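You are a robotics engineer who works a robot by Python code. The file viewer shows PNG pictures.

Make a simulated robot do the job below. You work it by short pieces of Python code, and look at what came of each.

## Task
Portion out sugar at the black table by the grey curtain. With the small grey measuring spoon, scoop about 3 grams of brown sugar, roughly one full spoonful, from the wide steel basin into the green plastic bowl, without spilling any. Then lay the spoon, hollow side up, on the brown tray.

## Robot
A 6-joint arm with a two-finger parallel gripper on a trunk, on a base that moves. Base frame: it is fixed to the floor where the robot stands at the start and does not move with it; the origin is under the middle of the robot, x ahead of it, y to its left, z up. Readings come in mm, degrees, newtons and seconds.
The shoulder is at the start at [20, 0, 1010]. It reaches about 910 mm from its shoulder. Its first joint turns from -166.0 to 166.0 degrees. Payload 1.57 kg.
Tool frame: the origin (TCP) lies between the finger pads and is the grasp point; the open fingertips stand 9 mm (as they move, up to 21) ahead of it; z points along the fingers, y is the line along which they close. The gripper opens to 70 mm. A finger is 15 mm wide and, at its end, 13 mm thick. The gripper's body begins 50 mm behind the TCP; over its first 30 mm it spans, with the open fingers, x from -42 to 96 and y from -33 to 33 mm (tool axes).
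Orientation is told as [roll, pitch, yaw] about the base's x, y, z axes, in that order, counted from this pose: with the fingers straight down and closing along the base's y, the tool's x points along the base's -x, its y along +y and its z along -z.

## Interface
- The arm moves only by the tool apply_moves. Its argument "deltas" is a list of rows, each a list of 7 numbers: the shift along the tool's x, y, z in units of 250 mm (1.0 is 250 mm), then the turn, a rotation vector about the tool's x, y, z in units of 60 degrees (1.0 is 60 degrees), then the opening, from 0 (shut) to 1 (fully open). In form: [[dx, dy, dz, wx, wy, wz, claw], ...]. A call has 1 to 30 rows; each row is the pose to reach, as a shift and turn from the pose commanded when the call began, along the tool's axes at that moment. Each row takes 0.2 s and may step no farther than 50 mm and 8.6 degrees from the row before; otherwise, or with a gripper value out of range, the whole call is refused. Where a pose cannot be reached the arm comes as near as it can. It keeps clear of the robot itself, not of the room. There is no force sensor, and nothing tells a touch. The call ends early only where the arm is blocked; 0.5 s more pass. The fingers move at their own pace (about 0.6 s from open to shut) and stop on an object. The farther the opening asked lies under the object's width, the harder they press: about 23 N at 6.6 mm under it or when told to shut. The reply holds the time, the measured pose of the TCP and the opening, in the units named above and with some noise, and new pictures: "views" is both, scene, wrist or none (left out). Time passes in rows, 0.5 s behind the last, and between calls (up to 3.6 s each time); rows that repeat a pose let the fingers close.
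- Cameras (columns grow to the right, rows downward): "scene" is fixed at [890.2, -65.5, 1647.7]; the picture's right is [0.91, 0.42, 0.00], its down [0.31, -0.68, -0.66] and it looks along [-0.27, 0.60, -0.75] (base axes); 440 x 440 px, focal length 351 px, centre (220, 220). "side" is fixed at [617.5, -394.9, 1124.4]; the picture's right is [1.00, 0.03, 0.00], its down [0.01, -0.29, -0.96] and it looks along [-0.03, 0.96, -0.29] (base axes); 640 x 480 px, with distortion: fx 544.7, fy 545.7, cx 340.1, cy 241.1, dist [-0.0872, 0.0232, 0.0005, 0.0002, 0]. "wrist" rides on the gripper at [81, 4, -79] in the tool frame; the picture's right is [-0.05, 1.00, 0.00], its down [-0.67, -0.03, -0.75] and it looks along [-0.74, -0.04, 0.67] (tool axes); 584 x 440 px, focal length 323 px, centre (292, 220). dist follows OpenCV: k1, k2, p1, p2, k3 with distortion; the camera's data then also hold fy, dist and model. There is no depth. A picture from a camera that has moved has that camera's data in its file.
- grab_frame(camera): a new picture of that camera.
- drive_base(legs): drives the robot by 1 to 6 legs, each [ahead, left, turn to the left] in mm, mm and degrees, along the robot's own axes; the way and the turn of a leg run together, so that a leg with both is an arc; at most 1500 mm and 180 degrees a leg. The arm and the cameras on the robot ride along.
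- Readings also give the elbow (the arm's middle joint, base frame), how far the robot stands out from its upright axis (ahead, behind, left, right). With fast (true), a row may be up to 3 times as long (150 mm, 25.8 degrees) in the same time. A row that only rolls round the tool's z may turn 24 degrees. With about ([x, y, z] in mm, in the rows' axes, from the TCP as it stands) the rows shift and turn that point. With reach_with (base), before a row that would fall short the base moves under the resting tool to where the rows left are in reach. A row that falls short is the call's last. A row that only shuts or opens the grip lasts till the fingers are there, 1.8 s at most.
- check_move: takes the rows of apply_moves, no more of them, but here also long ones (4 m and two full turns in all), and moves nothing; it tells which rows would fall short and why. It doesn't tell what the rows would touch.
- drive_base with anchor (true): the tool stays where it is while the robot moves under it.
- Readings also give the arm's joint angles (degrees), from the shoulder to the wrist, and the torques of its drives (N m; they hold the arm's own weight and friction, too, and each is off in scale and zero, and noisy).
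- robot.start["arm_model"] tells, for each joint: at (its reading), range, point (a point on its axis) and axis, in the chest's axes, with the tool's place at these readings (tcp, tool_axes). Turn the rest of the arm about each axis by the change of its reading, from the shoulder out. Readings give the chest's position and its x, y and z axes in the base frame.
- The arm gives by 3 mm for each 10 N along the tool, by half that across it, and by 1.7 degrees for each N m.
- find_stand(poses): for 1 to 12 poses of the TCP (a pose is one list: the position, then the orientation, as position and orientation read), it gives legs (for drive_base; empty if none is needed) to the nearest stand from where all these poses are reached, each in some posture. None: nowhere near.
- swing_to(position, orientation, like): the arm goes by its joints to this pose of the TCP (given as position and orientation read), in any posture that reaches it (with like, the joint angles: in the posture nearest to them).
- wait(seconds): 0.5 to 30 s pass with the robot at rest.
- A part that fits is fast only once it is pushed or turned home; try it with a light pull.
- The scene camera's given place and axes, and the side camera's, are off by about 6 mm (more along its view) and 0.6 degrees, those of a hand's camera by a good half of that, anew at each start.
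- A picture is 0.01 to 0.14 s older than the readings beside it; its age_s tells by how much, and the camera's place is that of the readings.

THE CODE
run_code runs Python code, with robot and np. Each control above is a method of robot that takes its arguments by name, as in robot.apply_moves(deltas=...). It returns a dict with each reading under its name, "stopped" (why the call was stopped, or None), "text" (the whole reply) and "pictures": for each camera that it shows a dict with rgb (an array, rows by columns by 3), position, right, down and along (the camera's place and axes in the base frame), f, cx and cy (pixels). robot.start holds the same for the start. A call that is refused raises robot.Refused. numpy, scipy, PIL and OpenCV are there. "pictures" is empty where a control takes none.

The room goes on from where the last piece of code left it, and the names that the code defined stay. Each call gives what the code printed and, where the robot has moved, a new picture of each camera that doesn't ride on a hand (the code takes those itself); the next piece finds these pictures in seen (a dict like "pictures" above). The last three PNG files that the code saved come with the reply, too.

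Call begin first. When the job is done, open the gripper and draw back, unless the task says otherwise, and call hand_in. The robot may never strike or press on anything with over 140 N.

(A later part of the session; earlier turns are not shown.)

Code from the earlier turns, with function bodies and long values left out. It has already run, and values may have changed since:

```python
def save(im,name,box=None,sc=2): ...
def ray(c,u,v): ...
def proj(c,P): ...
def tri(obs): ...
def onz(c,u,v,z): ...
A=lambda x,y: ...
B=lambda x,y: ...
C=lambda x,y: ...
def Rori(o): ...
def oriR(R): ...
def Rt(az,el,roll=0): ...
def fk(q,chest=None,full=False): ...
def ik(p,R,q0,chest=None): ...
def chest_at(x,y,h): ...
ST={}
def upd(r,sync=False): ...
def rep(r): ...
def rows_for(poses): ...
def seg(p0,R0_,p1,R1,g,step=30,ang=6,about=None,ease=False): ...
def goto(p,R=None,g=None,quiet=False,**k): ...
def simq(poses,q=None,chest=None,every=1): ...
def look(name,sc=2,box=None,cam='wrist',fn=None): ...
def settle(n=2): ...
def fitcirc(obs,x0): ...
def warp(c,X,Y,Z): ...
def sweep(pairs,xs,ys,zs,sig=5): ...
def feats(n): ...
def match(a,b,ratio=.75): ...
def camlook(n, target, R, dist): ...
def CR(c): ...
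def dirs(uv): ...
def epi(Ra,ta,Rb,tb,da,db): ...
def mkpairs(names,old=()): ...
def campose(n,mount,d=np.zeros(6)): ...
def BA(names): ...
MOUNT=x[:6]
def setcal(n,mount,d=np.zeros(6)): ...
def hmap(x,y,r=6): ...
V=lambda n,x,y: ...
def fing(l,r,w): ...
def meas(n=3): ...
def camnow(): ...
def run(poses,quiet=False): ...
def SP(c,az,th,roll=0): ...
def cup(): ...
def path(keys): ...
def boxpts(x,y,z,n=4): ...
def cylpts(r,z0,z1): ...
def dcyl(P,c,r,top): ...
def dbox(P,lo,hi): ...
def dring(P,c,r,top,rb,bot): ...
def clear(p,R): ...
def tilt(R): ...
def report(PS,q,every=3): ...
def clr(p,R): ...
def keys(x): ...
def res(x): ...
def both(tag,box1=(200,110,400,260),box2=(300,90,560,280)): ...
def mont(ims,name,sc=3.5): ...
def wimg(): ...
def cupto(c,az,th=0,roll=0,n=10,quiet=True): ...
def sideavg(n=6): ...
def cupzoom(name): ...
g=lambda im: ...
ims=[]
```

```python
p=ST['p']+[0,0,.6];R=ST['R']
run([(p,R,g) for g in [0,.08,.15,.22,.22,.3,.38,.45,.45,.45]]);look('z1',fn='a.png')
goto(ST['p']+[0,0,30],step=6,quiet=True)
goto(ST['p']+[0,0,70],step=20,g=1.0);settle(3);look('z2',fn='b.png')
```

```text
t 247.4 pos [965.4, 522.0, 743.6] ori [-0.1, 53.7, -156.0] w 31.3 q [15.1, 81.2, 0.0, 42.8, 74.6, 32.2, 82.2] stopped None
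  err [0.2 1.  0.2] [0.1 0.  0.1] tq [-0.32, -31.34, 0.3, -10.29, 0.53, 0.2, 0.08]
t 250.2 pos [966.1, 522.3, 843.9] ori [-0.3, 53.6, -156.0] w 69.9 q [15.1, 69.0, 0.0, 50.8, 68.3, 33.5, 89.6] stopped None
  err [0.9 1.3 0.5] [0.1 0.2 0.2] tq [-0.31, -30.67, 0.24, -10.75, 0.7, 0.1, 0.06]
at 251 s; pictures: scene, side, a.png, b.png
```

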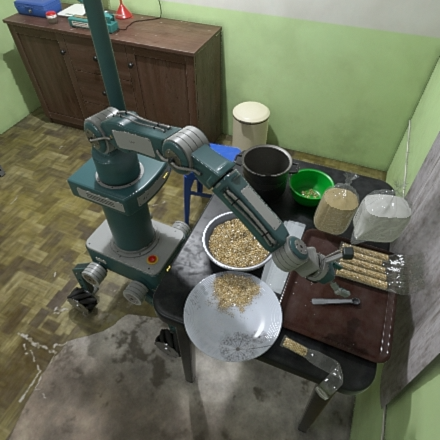

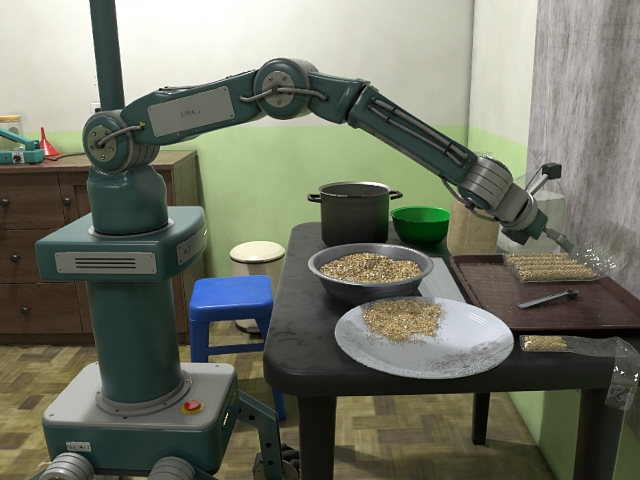

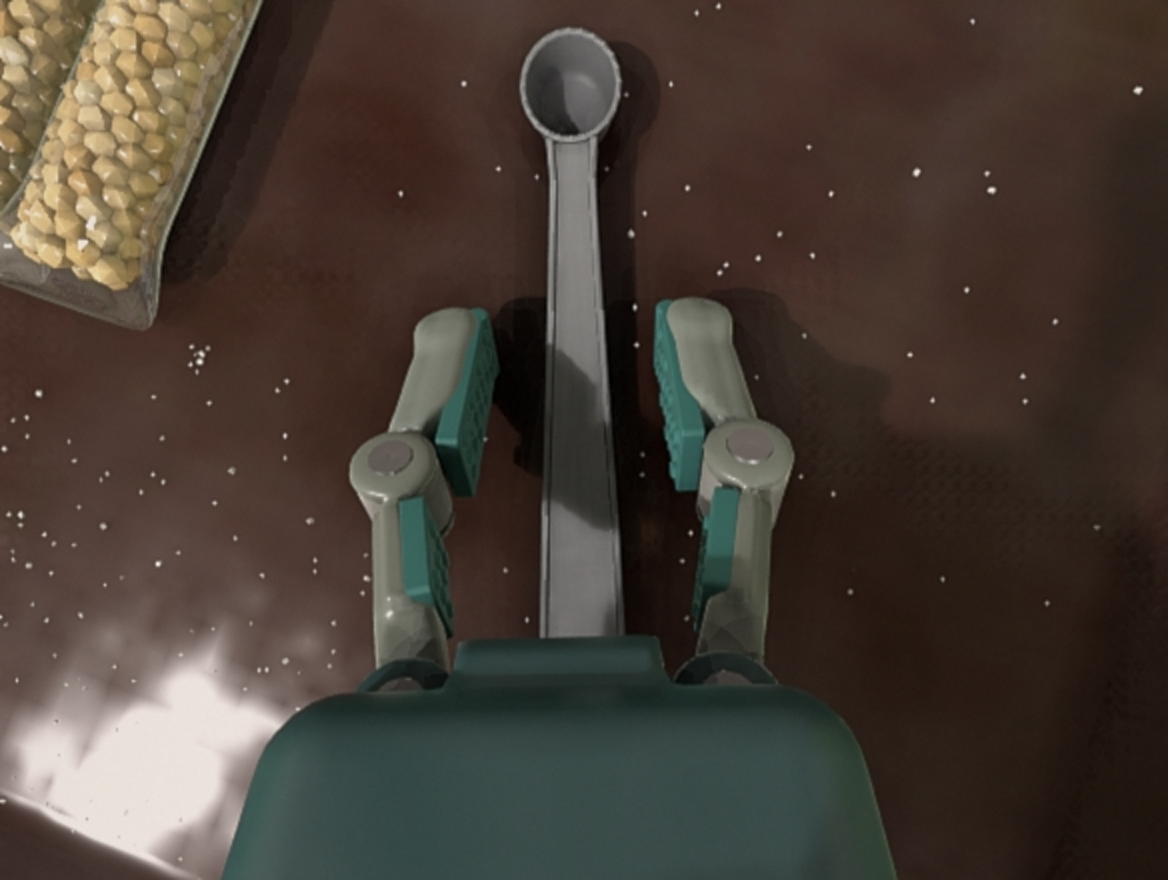

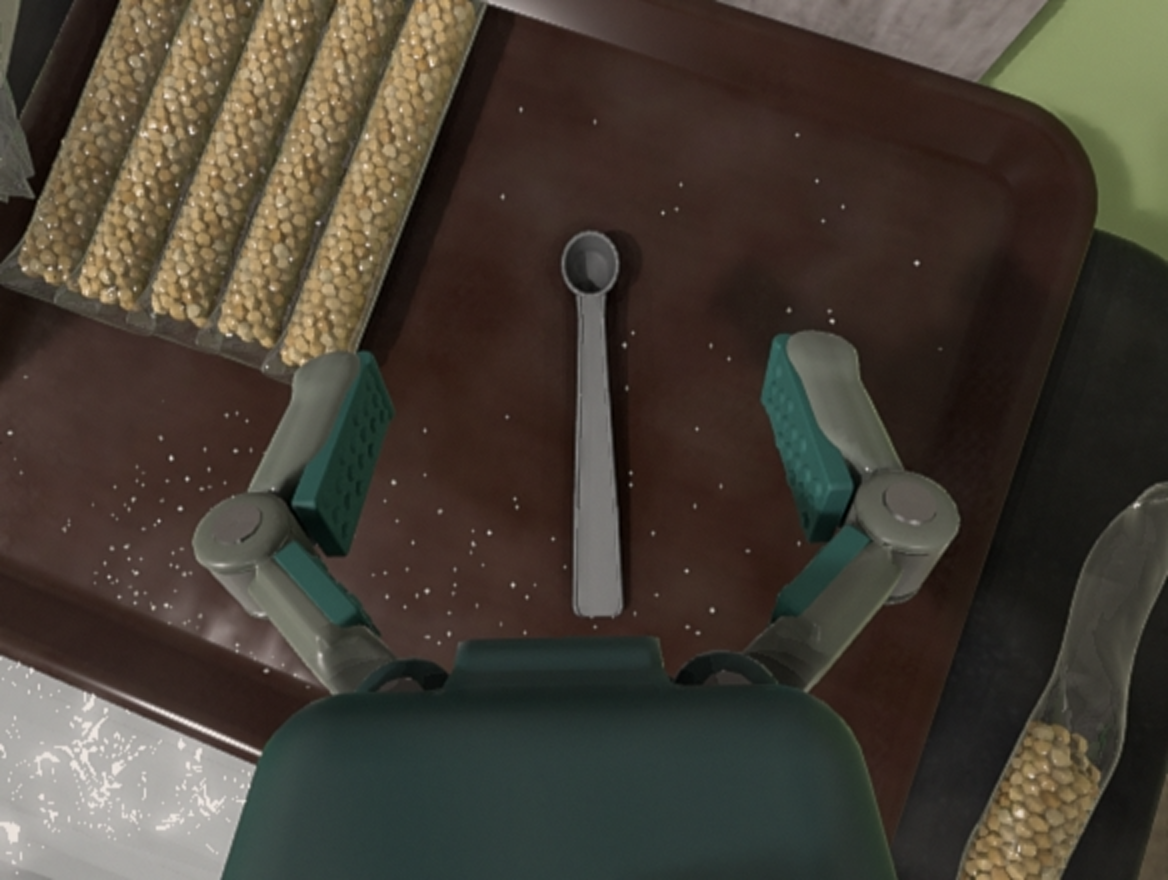

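```python
goto([800,530,980],Rt(50,42),quiet=True)
goto([740,800,1020],Rt(70,42),quiet=True);settle();look('f1',fn='a.png')
goto([660,620,1000],Rt(70,42),quiet=True);settle();look('f2',fn='b.png')
goto([540,600,1080],Rt(70,50));settle()
```

```text
t 260.7 pos [539.2, 599.7, 1080.0] ori [-0.1, 40.4, -110.2] w 69.9 q [25.1, -0.3, 0.0, 120.1, 43.1, 71.0, 66.2] stopped None
  err [-0.8 -0.3  0. ] [ 0.4 -0.1 -0.1] tq [-0.74, -11.22, 0.26, -9.58, 0.67, 0.52, 0.11]
at 261 s; pictures: scene, side, a.png, b.png
```

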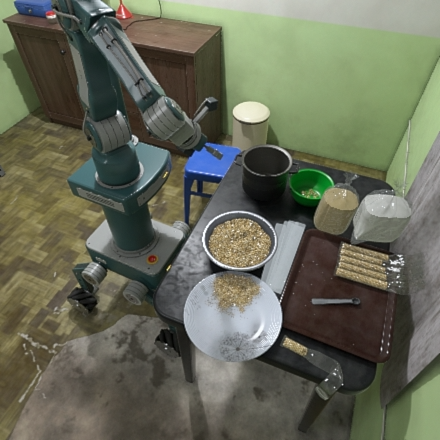

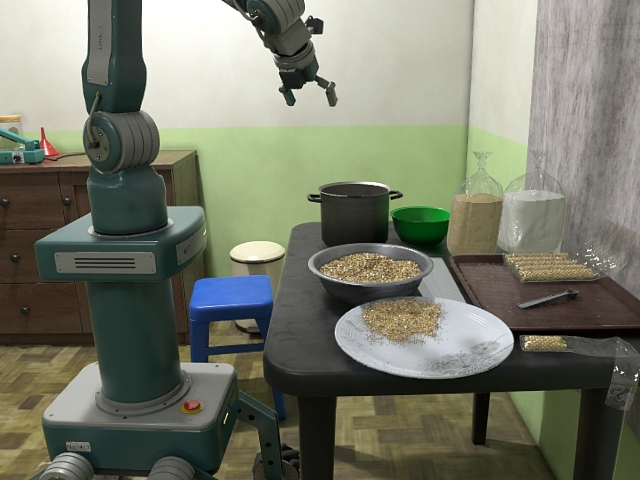

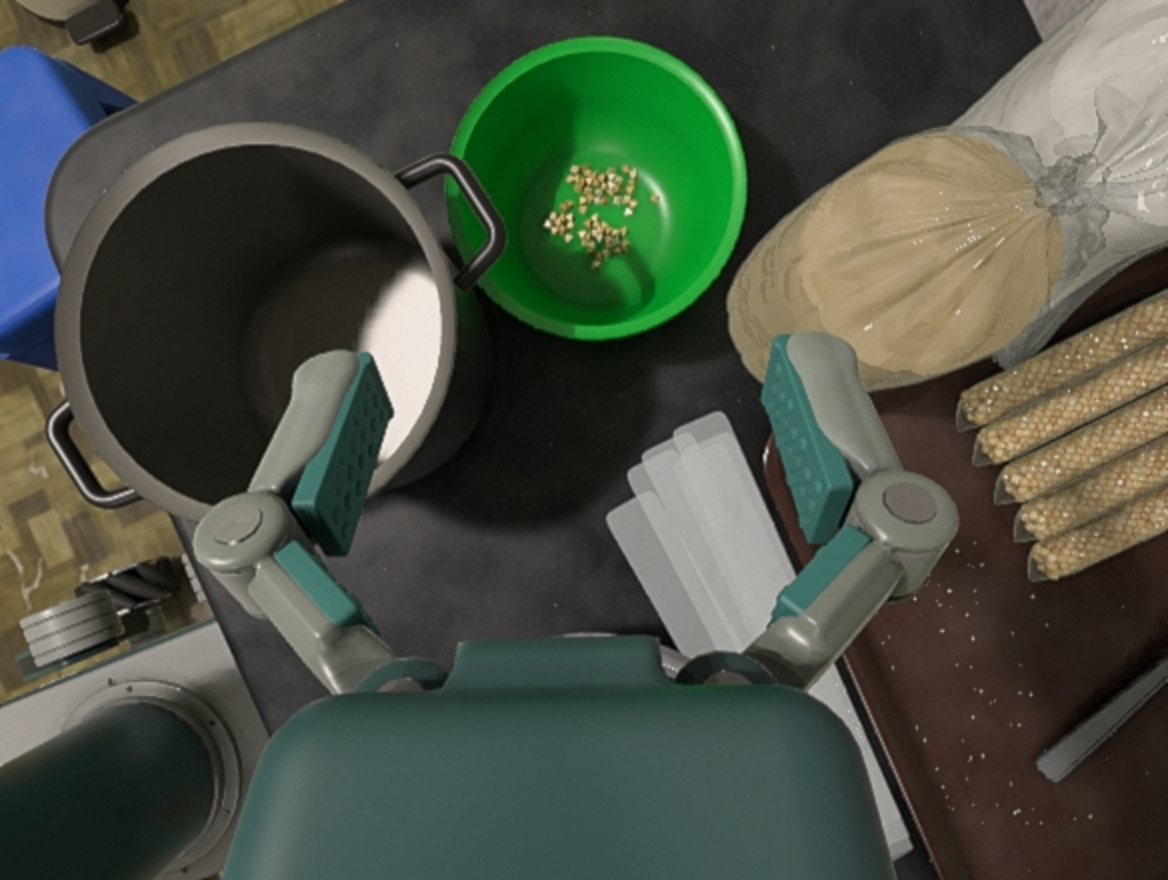

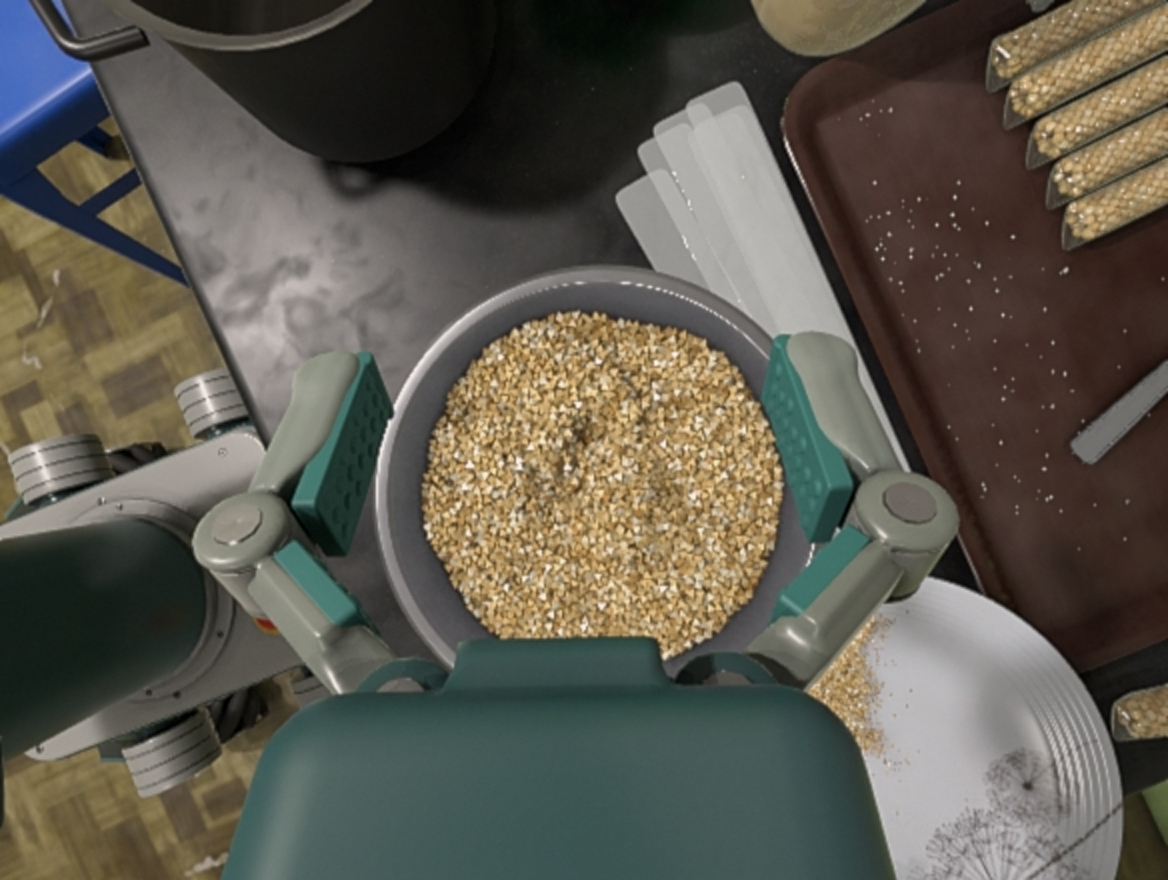

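Request:
hand_in()

```text
Handed in.
```

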